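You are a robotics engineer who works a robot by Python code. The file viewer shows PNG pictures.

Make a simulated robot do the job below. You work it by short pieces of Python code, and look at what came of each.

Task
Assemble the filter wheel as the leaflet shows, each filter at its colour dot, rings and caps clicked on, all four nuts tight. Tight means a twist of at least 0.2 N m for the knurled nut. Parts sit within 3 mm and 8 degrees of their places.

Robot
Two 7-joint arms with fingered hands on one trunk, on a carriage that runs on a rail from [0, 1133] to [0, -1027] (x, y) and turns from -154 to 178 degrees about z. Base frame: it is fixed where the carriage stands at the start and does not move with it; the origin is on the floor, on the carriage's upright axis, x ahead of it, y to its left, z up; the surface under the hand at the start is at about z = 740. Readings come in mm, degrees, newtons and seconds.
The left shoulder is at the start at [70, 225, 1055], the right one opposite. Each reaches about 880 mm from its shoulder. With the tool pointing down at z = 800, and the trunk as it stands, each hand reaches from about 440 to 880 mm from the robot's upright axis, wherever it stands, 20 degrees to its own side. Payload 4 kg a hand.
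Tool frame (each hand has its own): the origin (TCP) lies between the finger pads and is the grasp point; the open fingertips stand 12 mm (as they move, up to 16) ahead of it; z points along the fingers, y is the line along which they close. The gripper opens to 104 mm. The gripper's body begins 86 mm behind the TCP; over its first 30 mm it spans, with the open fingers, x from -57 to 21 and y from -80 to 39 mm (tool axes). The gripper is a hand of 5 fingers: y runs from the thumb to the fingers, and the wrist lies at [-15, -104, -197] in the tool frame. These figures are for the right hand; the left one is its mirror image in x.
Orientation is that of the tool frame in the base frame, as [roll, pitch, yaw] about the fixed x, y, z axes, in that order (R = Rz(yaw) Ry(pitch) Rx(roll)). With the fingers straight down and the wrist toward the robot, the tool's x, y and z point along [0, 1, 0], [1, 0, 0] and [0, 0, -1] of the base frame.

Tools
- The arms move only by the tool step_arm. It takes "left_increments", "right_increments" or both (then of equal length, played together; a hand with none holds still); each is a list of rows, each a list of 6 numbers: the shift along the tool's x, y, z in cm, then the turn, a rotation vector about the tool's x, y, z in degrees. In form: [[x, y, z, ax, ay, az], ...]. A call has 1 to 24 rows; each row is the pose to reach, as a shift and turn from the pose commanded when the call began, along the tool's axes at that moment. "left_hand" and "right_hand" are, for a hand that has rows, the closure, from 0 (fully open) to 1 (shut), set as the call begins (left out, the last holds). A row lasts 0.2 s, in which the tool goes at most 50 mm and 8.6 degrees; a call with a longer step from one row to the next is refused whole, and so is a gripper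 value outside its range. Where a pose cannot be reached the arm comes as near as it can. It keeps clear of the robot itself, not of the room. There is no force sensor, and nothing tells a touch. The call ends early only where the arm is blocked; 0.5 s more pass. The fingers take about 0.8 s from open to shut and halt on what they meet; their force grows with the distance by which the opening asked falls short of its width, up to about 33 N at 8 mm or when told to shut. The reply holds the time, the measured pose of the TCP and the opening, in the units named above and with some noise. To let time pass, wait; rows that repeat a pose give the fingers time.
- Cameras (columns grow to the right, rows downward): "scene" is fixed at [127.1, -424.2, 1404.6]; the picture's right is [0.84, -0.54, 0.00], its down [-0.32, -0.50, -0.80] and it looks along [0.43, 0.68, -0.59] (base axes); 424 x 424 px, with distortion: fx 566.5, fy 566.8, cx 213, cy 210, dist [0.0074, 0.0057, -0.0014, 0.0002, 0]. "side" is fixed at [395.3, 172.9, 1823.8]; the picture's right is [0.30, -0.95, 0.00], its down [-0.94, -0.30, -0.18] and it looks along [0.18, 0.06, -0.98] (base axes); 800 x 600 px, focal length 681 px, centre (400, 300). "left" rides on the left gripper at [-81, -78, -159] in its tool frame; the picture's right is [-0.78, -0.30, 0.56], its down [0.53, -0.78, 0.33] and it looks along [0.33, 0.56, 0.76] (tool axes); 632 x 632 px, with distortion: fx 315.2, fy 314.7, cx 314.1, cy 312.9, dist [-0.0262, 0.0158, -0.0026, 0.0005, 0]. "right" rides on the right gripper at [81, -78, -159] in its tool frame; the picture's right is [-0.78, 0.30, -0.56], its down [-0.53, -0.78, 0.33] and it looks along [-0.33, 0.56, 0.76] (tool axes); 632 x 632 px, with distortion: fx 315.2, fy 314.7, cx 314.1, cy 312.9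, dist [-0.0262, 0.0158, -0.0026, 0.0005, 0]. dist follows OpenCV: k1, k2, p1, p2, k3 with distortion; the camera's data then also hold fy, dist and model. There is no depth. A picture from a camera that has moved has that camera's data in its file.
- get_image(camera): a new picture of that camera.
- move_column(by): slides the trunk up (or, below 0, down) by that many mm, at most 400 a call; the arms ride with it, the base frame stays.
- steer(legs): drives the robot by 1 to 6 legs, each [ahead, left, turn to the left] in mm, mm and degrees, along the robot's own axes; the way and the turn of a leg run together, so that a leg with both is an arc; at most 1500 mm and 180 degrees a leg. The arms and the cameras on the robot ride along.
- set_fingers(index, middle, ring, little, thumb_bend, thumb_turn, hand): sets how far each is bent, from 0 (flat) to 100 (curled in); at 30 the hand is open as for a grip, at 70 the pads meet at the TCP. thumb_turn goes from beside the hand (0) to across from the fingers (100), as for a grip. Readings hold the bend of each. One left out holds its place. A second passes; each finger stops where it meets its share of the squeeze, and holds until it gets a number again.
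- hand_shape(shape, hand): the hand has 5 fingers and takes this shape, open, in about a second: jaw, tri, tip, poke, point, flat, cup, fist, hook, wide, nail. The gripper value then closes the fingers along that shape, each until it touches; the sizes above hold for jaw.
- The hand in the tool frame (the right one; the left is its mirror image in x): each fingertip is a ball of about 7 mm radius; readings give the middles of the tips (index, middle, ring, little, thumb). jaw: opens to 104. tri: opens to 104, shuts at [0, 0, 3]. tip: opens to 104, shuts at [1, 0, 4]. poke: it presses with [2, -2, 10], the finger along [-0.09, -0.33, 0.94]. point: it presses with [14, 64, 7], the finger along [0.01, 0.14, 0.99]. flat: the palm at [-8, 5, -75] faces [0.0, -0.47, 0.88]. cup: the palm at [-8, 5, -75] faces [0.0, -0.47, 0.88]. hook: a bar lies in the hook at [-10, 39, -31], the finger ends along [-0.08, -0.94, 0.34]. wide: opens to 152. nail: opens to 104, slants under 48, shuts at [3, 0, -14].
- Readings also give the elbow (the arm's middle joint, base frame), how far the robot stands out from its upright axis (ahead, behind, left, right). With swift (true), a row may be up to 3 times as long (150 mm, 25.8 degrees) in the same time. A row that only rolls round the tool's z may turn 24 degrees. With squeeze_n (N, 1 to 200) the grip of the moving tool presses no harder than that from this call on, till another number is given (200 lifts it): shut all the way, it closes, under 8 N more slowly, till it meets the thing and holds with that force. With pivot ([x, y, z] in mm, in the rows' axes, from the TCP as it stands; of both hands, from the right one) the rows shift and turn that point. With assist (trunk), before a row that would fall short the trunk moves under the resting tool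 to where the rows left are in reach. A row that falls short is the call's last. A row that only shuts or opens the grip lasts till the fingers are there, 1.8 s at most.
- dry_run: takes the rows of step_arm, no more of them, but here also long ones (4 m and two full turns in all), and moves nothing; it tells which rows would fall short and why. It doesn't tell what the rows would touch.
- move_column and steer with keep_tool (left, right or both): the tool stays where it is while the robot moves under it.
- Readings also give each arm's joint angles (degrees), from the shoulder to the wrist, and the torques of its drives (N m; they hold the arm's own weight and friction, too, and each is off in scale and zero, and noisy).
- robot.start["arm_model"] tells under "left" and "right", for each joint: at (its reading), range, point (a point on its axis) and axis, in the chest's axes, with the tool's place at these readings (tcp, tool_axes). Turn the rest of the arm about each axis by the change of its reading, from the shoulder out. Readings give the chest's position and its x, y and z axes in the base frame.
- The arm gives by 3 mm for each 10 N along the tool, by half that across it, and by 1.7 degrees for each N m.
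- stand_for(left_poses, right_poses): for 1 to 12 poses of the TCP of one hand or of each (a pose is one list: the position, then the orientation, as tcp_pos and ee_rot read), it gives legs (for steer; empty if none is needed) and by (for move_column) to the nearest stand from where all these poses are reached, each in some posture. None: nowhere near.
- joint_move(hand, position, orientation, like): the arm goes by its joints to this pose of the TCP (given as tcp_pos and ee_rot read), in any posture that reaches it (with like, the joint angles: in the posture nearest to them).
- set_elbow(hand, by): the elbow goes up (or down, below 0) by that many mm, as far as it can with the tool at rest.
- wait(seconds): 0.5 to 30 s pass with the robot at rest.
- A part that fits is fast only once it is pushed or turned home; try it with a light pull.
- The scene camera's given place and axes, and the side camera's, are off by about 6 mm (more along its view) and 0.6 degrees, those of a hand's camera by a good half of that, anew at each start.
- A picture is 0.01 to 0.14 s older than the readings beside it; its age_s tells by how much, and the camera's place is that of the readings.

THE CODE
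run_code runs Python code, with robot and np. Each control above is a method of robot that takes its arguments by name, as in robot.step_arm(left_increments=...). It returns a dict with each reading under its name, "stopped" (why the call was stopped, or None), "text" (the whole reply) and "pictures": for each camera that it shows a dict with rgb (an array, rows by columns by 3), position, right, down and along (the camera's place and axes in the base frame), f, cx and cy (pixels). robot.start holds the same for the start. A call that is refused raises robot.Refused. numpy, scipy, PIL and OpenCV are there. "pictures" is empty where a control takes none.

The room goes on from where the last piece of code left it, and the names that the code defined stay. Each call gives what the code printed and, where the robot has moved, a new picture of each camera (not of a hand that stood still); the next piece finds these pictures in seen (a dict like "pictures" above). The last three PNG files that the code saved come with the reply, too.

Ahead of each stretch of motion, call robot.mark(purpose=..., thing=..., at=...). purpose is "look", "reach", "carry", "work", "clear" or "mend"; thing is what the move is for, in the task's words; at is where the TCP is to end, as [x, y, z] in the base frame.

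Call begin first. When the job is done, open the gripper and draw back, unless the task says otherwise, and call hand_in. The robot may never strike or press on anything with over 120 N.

Request:
begin()

```text
The code runs in /workdir/runs/start0.
time_s: 0.0
left_tcp_pos: [486.5, 394.0, 1048.6]
left_ee_rot: [180.0, 0.0, 90.0]
left_gripper_width: 103.7
left_shape: jaw
left_bend: [30.0, 30.0, 30.0, 30.0, 30.0, 97.0]
left_fingertips: [[-6.3, 58.0, 3.7], [11.7, 58.9, 4.1], [27.5, 60.3, -0.9], [43.0, 56.8, -19.1], [-0.9, -58.6, 1.8]]
left_joint angles: [59.2, 57.7, -8.0, 110.7, 66.0, -115.0, 24.0]
left_joint torques: [11.65, 5.36, 4.21, 0.26, -0.29, 0.81, 0.01]
left_elbow: [238.9, 512.3, 980.3]
right_tcp_pos: [620.5, -71.9, 1012.2]
right_ee_rot: [180.0, 0.0, 90.0]
right_gripper_width: 103.5
right_shape: jaw
right_bend: [30.0, 30.0, 30.0, 30.0, 30.0, 97.0]
right_fingertips: [[5.6, 57.4, 3.2], [-10.9, 58.8, 4.0], [-28.2, 59.0, -0.4], [-42.3, 57.2, -19.4], [0.4, -58.5, 1.6]]
right_joint angles: [98.6, 26.4, -75.3, 91.0, -115.2, 91.6, -119.0]
right_joint torques: [18.37, 0.01, 7.28, -0.35, -0.65, -0.35, 0.09]
right_elbow: [381.0, -358.6, 1108.8]
trunk travel left (down, up): [-550.0, 390.0]
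robot x, y, heading: [-0.1, 3.0, -0.1]
stands out: [696.0, 228.0, 1353.0, 1247.0]
chest position: [0.7, 0.0, 1054.8]
chest axes: [[1.0, 0.0, 0.0], [0.0, 1.0, 0.0], [0.0, 0.0, 1.0]]
at 0 s; pictures: scene, right, left, side
```

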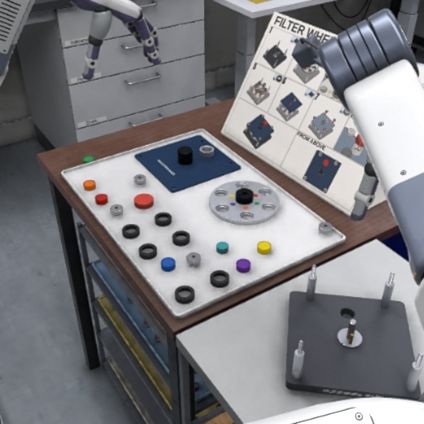

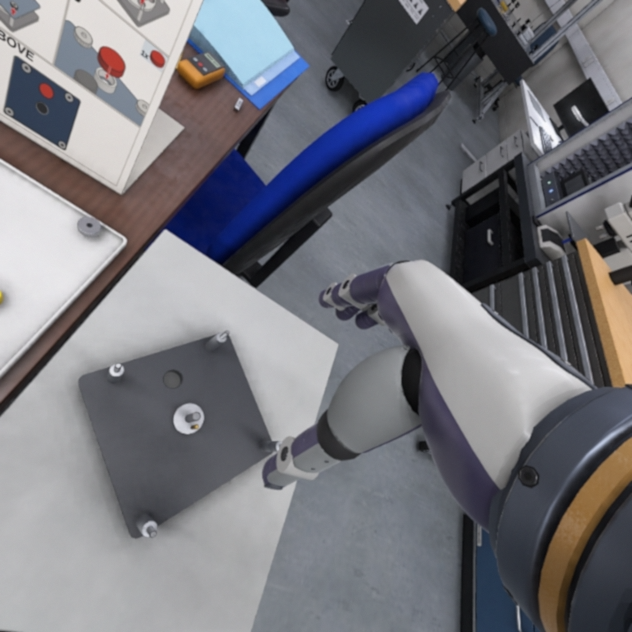

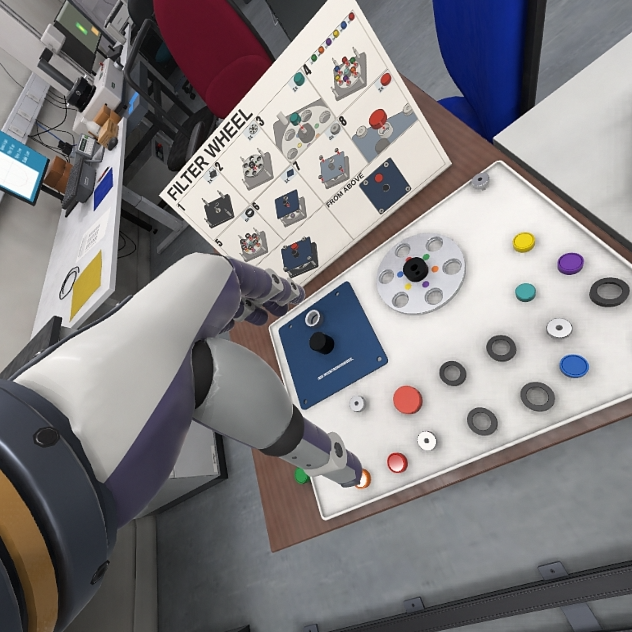

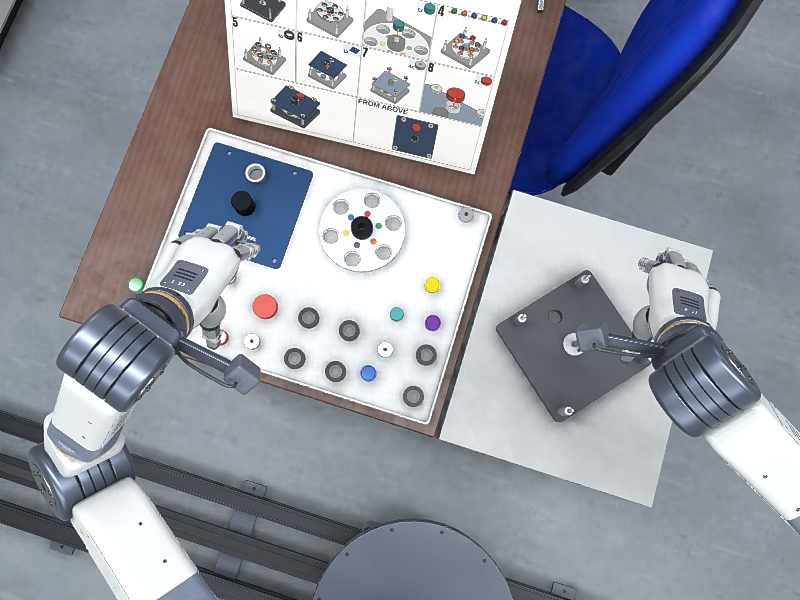

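```python
from PIL import Image
import cv2, os, json
S=robot.start
print(S.keys())
P=S['pictures']
for k,v in P.items():
    print(k,{a:(b if a!='rgb' else b.shape) for a,b in v.items()})
print(S['arm_model'])
def crop(img,x0,y0,x1,y1,s,name):
    a=img[y0:y1,x0:x1]
    a=cv2.resize(a,None,fx=s,fy=s,interpolation=cv2.INTER_CUBIC)
    Image.fromarray(a).save(name)
crop(P['side']['rgb'],215,0,525,180,5,'a.png')
crop(P['left']['rgb'],150,0,460,290,4,'b.png')
crop(P['scene']['rgb'],210,0,390,230,5,'c.png')
```

```text
dict_keys(['stopped', 'text', 'time_s', 'left_tcp_pos', 'left_ee_rot', 'left_gripper_width', 'left_shape', 'left_bend', 'left_fingertips', 'left_joint angles', 'left_joint torques', 'left_elbow', 'right_tcp_pos', 'right_ee_rot', 'right_gripper_width', 'right_shape', 'right_bend', 'right_fingertips', 'right_joint angles', 'right_joint torques', 'right_elbow', 'trunk travel left (down, up)', 'robot x, y, heading', 'stands out', 'chest position', 'chest axes', 'pictures', 'arm_model'])
scene {'position': array([ 127.1, -424.2, 1404.6]), 'right': array([ 0.8411, -0.5409,  0.    ]), 'down': array([-0.3216, -0.5002, -0.804 ]), 'along': array([ 0.4348,  0.6762, -0.5947]), 'f': 566.5, 'cx': 213.0, 'cy': 210.0, 'fy': 566.8, 'dist': array([ 0.0074,  0.0057, -0.0014,  0.0002,  0.    ]), 'model': 'radial', 'age_s': 0.039, 'rgb': (424, 424, 3)}
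right {'position': array([ 541. ,    9.3, 1170.2]), 'right': array([ 0.2955, -0.7764,  0.5567]), 'down': array([-0.7785, -0.5334, -0.3306]), 'along': array([ 0.5537, -0.3357, -0.7621]), 'f': 315.2, 'cx': 314.1, 'cy': 312.9, 'fy': 314.7, 'dist': array([-0.0262,  0.0158, -0.0026,  0.0005,  0.    ]), 'model': 'radial', 'age_s': 0.036, 'rgb': (632, 632, 3)}
left {'position': array([ 407.1,  313. , 1207.6]), 'right': array([-0.2962, -0.7759, -0.5571]), 'down': array([-0.7772,  0.5348, -0.3317]), 'along': array([ 0.5552,  0.3346, -0.7614]), 'f': 315.2, 'cx': 314.1, 'cy': 312.9, 'fy': 314.7, 'dist': array([-0.0262,  0.0158, -0.0026,  0.0005,  0.    ]), 'model': 'radial', 'age_s': 0.047, 'rgb': (632, 632, 3)}
side {'position': array([ 395.3,  172.9, 1823.8]), 'right': array([ 0.304 , -0.9527,  0.    ]), 'down': array([-0.9363, -0.2988, -0.1847]), 'along': array([ 0.1759,  0.0561, -0.9828]), 'f': 681.4, 'cx': 400.0, 'cy': 300.0, 'age_s': 0.028, 'rgb': (600, 800, 3)}
{'left': {'at': [59.22, 57.72, -8.01, 110.69, 65.98, -115.03, 23.98], 'range': [[-66.0, 170.0], [-23.0, 147.0], [-147.0, 147.0], [2.0, 144.0], [-164.0, 164.0], [-115.0, 115.0], [-172.0, 172.0]], 'point': [[70.0, 155.0, 0.0], [70.0, 225.0, 0.0], [116.8, 311.2, -27.9], [238.2, 510.9, -77.1], [292.7, 488.5, 9.0], [381.2, 408.4, 190.9], [414.3, 408.4, 147.0]], 'axis': [[0.0, -1.0, 0.0], [0.5117, 0.0, 0.8591], [-0.4589, -0.8454, 0.2733], [0.6479, -0.5289, -0.5481], [-0.4066, 0.3683, -0.836], [-0.3246, -0.9137, -0.2446], [-0.6018, 0.0, 0.7987]], 'slides': [False, False, False, False, False, False, False], 'tcp': [485.6, 393.4, -6.4], 'tool_axes': [[0.0, 1.0, 0.0], [1.0, 0.0, -0.0001], [-0.0001, 0.0, -1.0]]}, 'right': {'at': [98.56, 26.37, -75.27, 91.04, -115.23, 91.55, -118.97], 'range': [[-66.0, 170.0], [-23.0, 147.0], [-147.0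, 147.0], [2.0, 144.0], [-164.0, 164.0], [-115.0, 115.0], [-172.0, 172.0]], 'point': [[70.0, -155.0, 0.0], [70.0, -225.0, 0.0], [160.4, -270.3, 13.6], [378.9, -358.7, 51.6], [434.8, -277.7, 86.5], [515.5, -87.5, 154.6], [548.6, -87.5, 110.6]], 'axis': [[0.0, -1.0, 0.0], [0.1489, 0.0, -0.9889], [0.8859, -0.4442, 0.1334], [-0.2557, -0.2278, 0.9395], [0.3708, 0.8744, 0.3129], [-0.6986, 0.4846, -0.5264], [0.6016, -0.0002, -0.7988]], 'slides': [False, False, False, False, False, False, False], 'tcp': [619.9, -72.5, -42.7], 'tool_axes': [[0.0004, 1.0, 0.0], [1.0, -0.0004, -0.0002], [-0.0002, 0.0, -1.0]]}}
at 0 s; pictures: a.png, b.png, c.png
```

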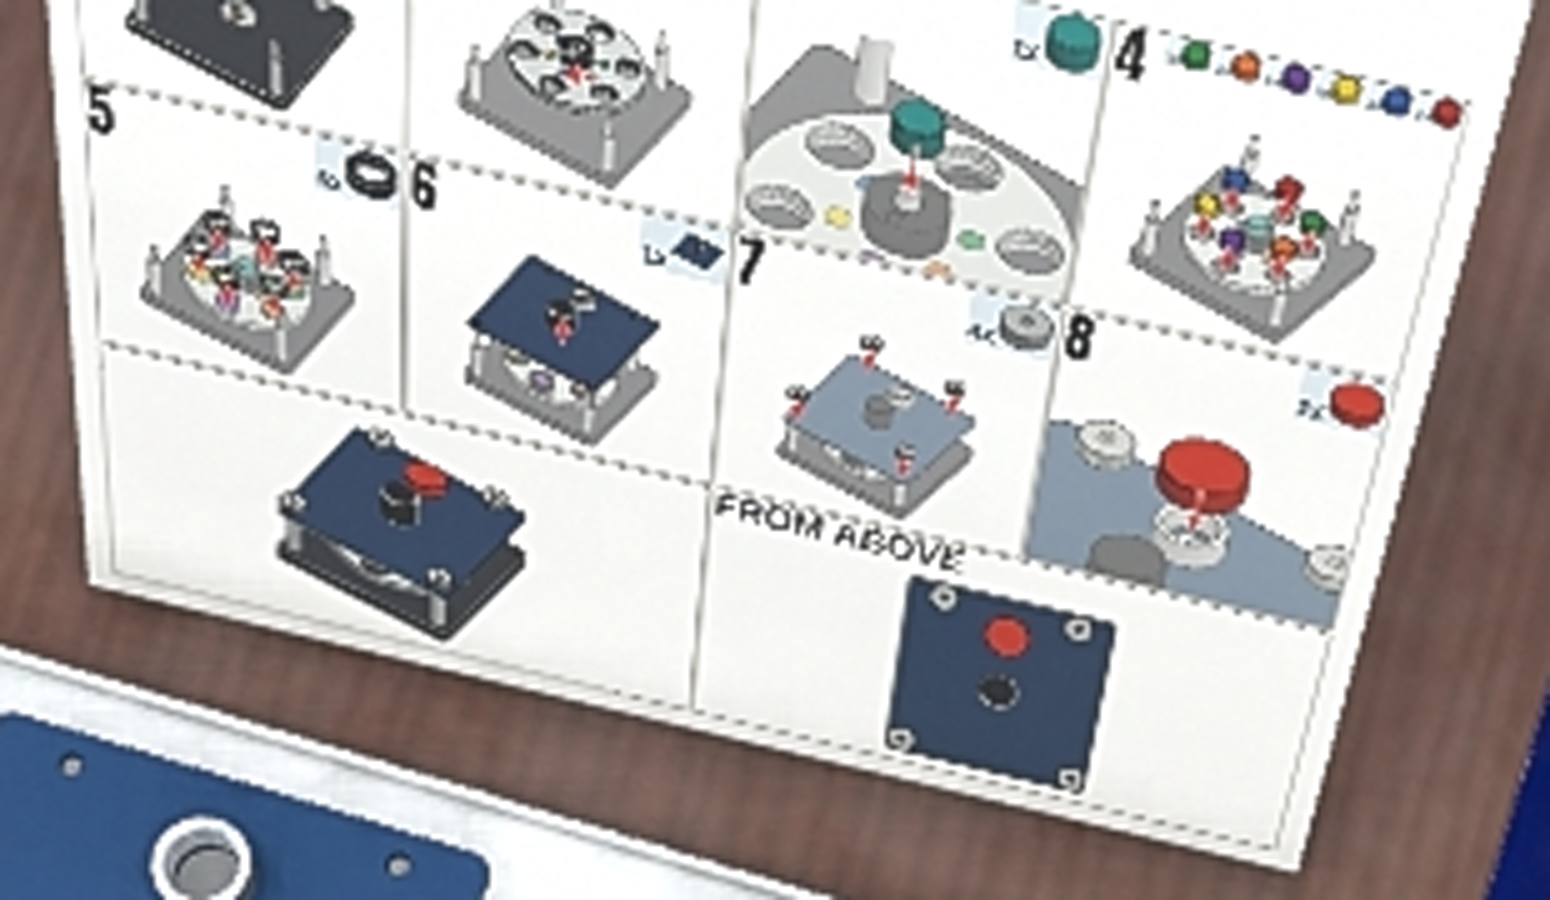

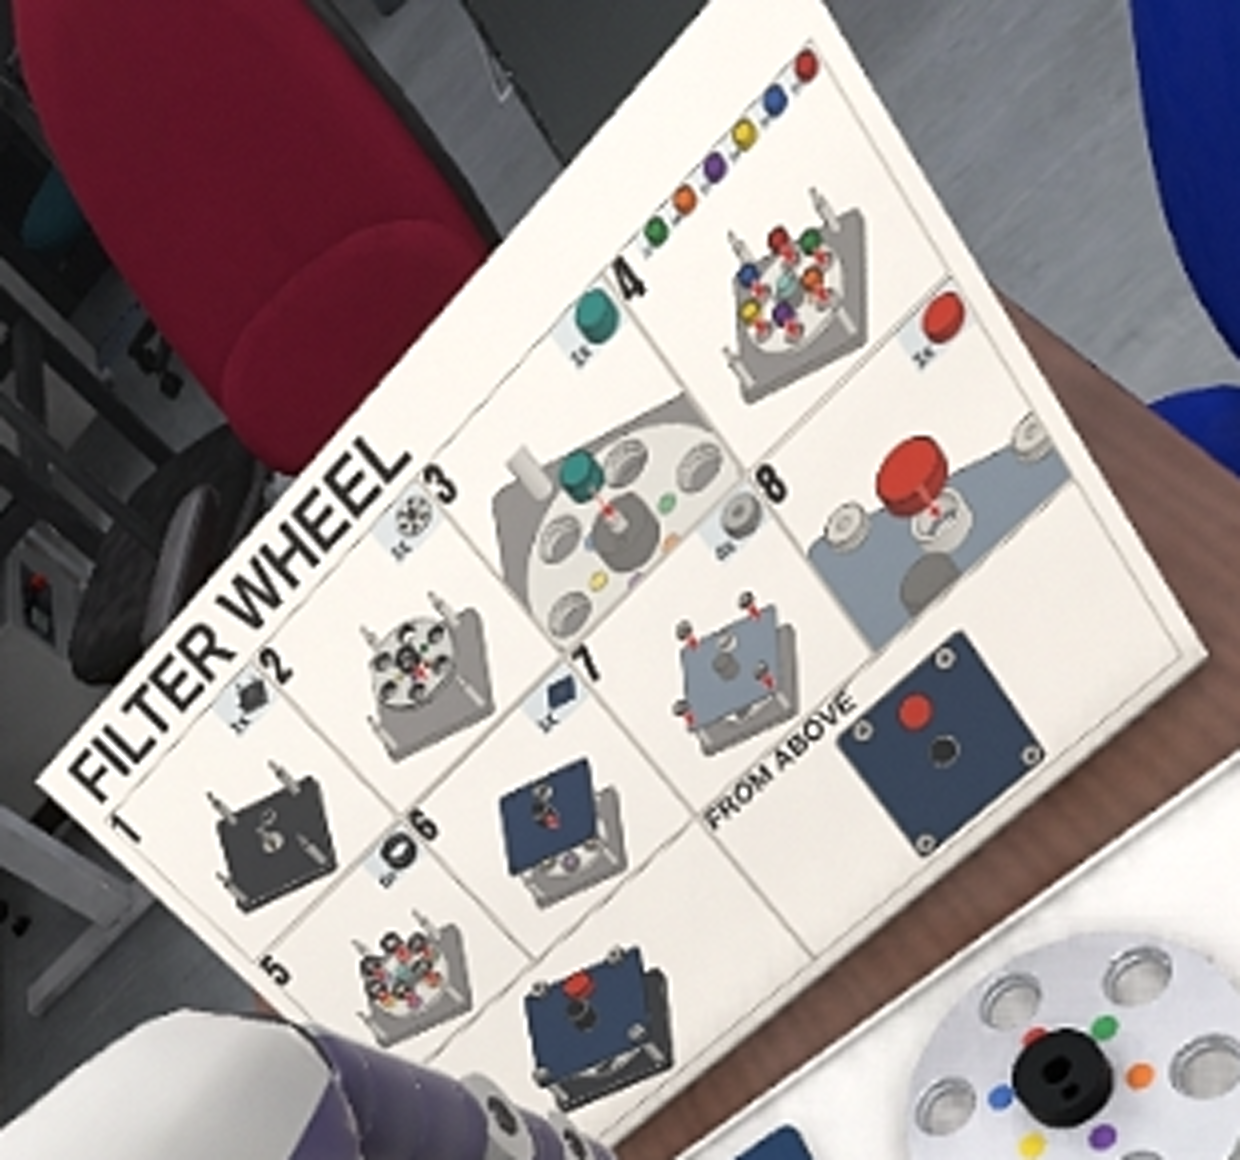

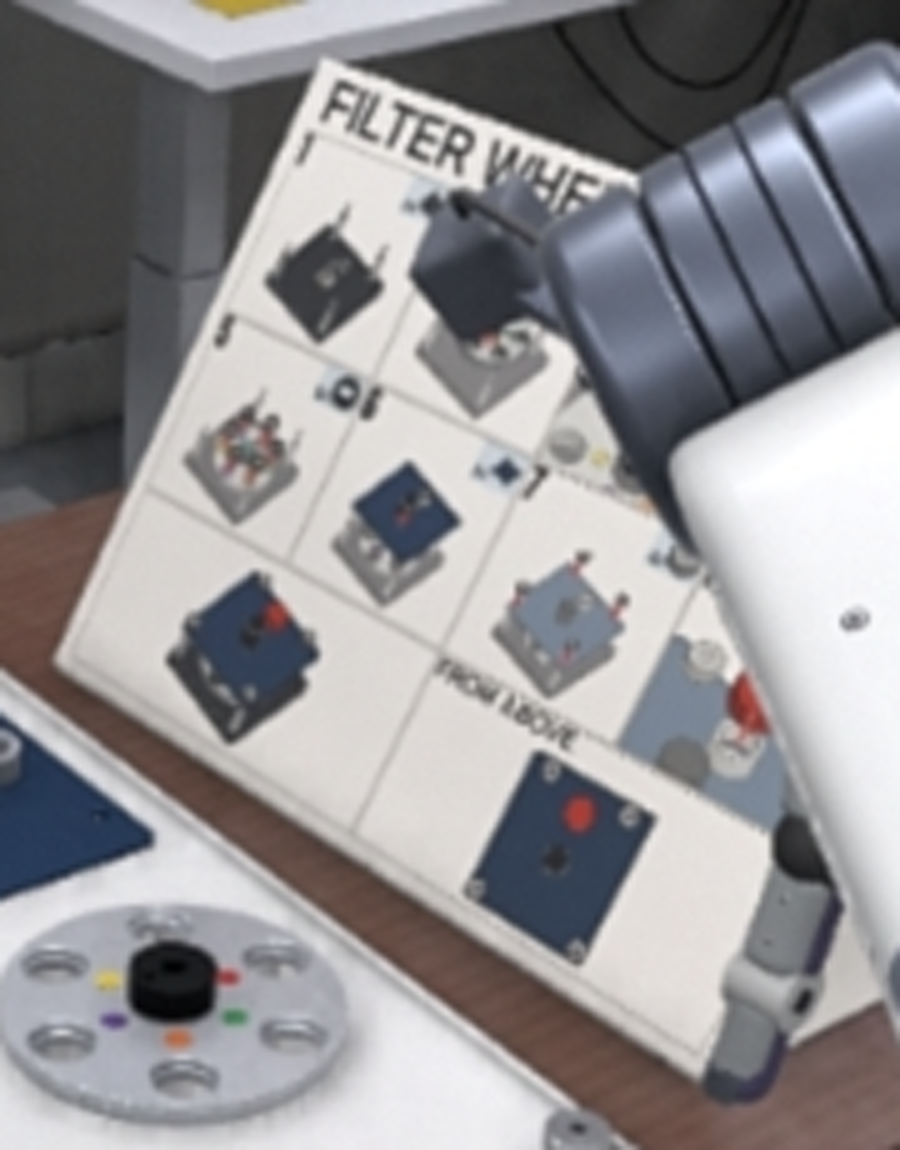

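```python
crop(P['side']['rgb'],120,120,510,440,4,'a.png')
crop(P['left']['rgb'],260,150,632,530,4,'b.png')
crop(P['right']['rgb'],60,310,300,560,5,'c.png')
```

```text
at 0 s; pictures: a.png, b.png, c.png
```

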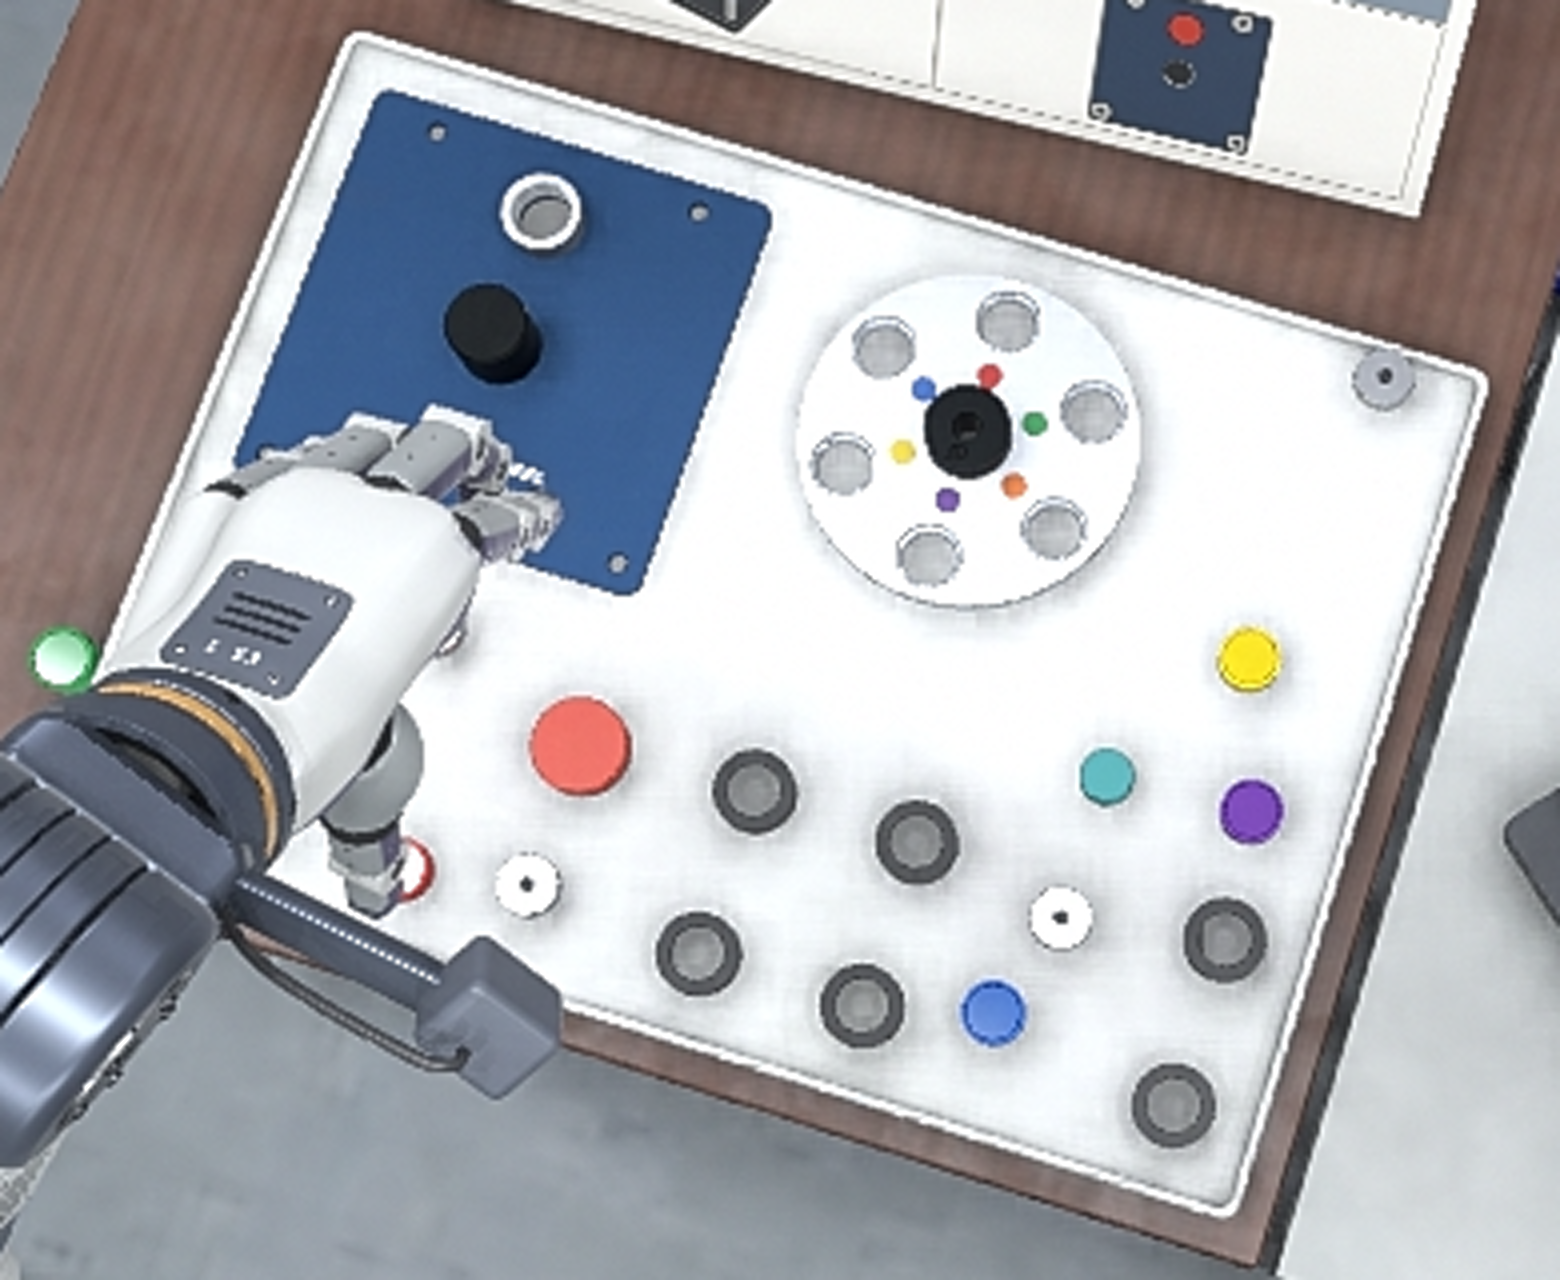

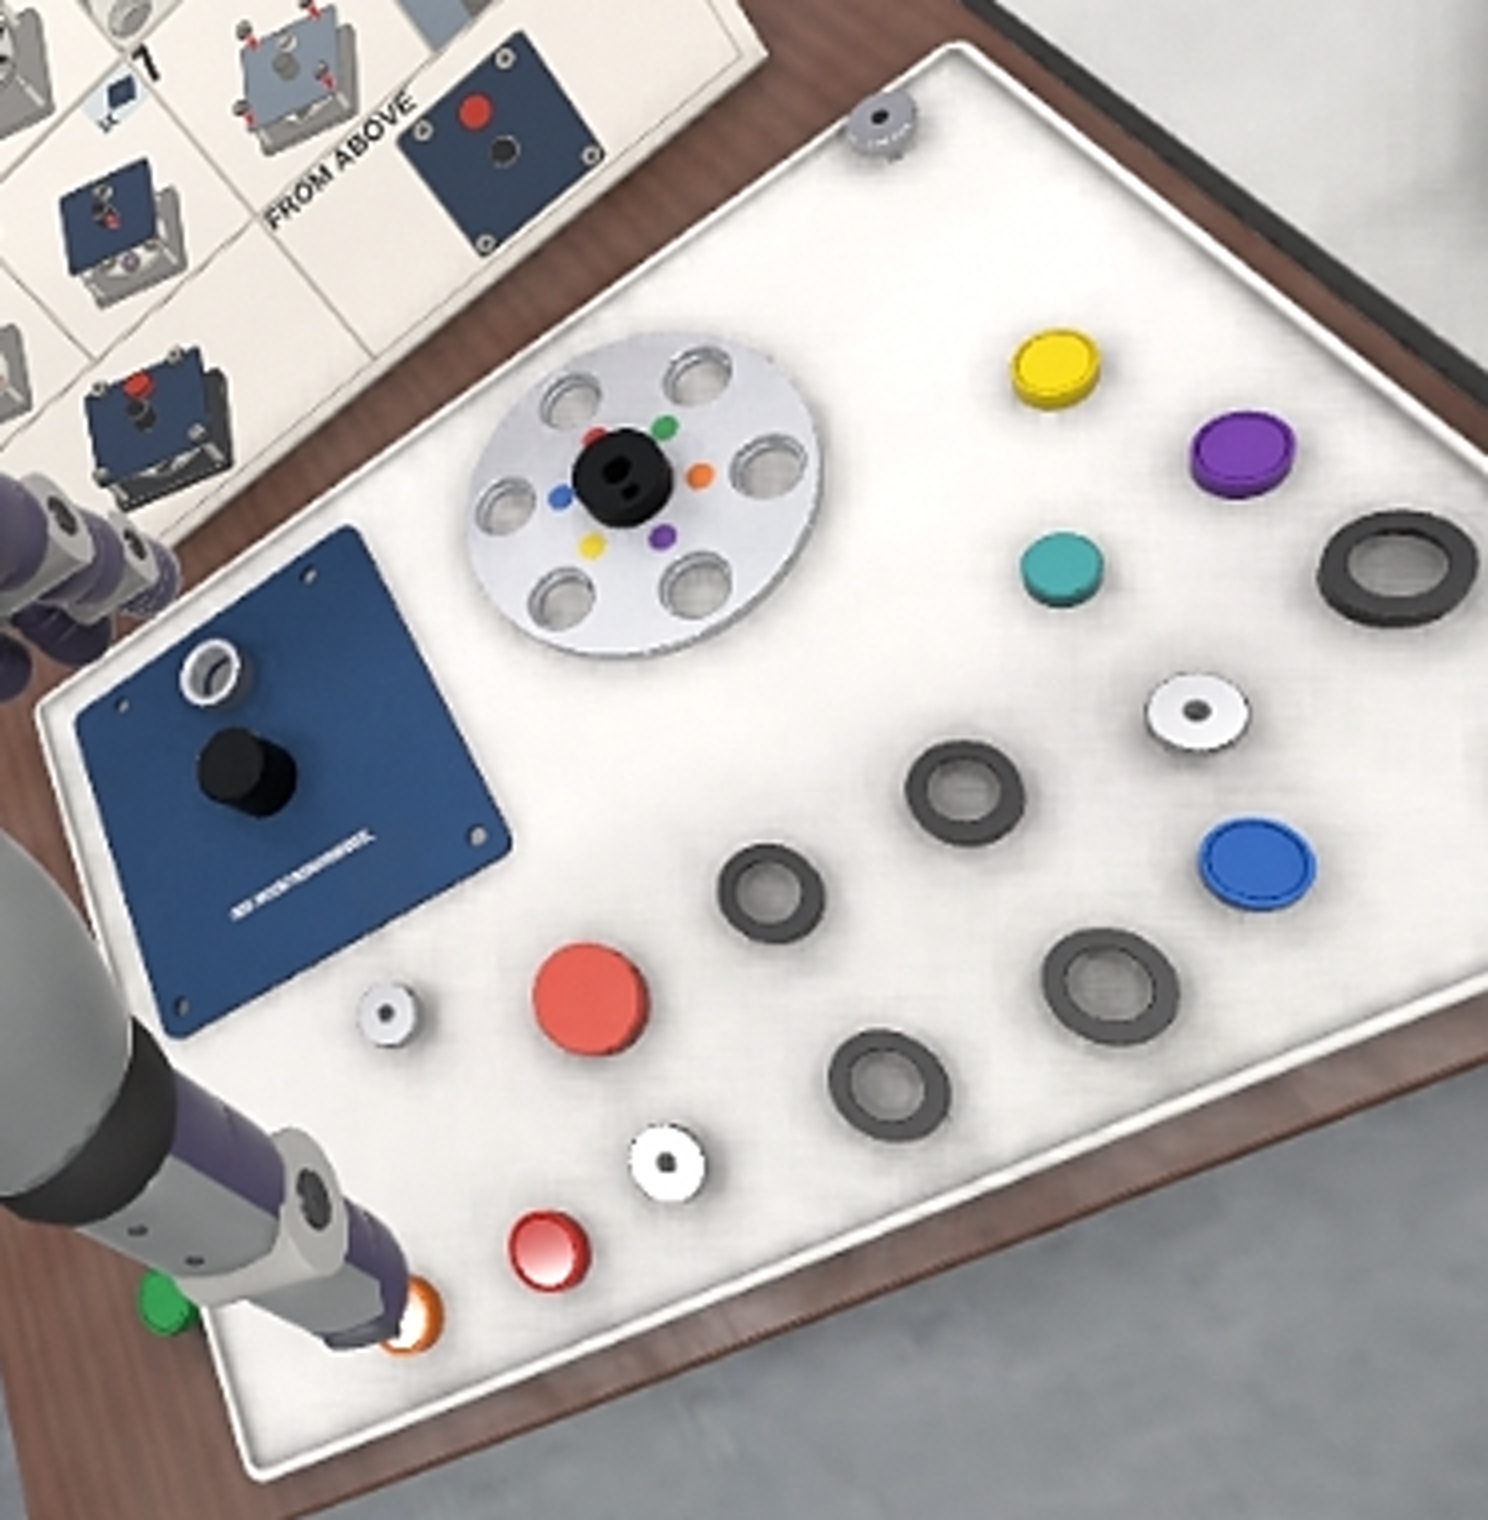

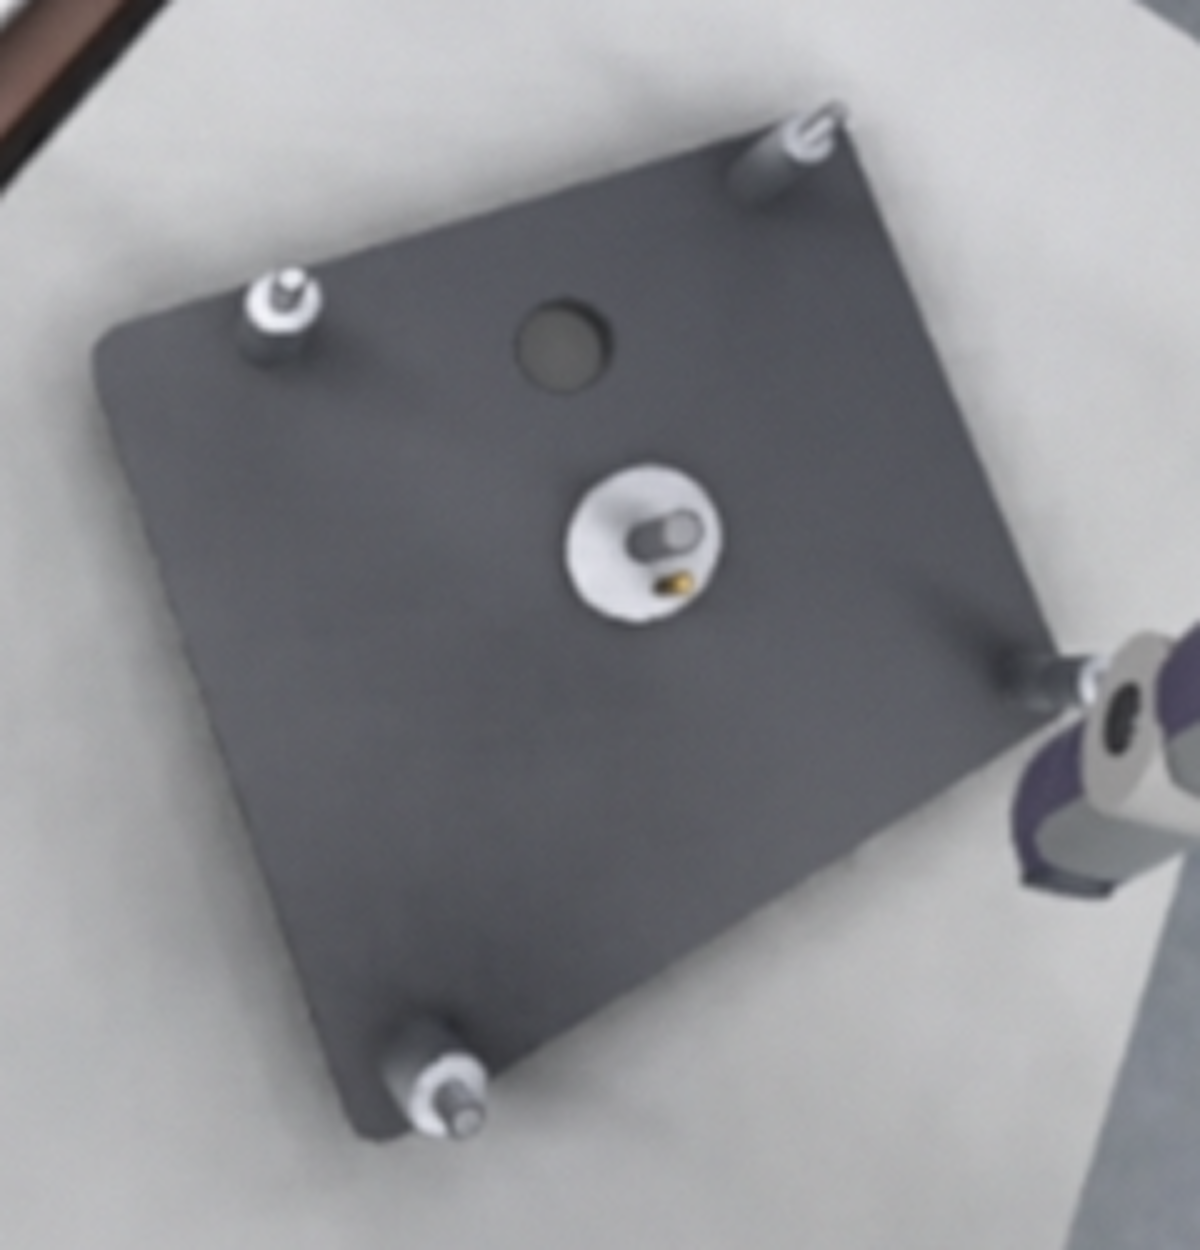

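```python
crop(P['side']['rgb'],480,250,680,440,6,'a.png')
crop(P['scene']['rgb'],50,120,350,330,5,'b.png')
crop(P['scene']['rgb'],270,250,424,410,7,'c.png')
```

```text
at 0 s; pictures: a.png, b.png, c.png
```

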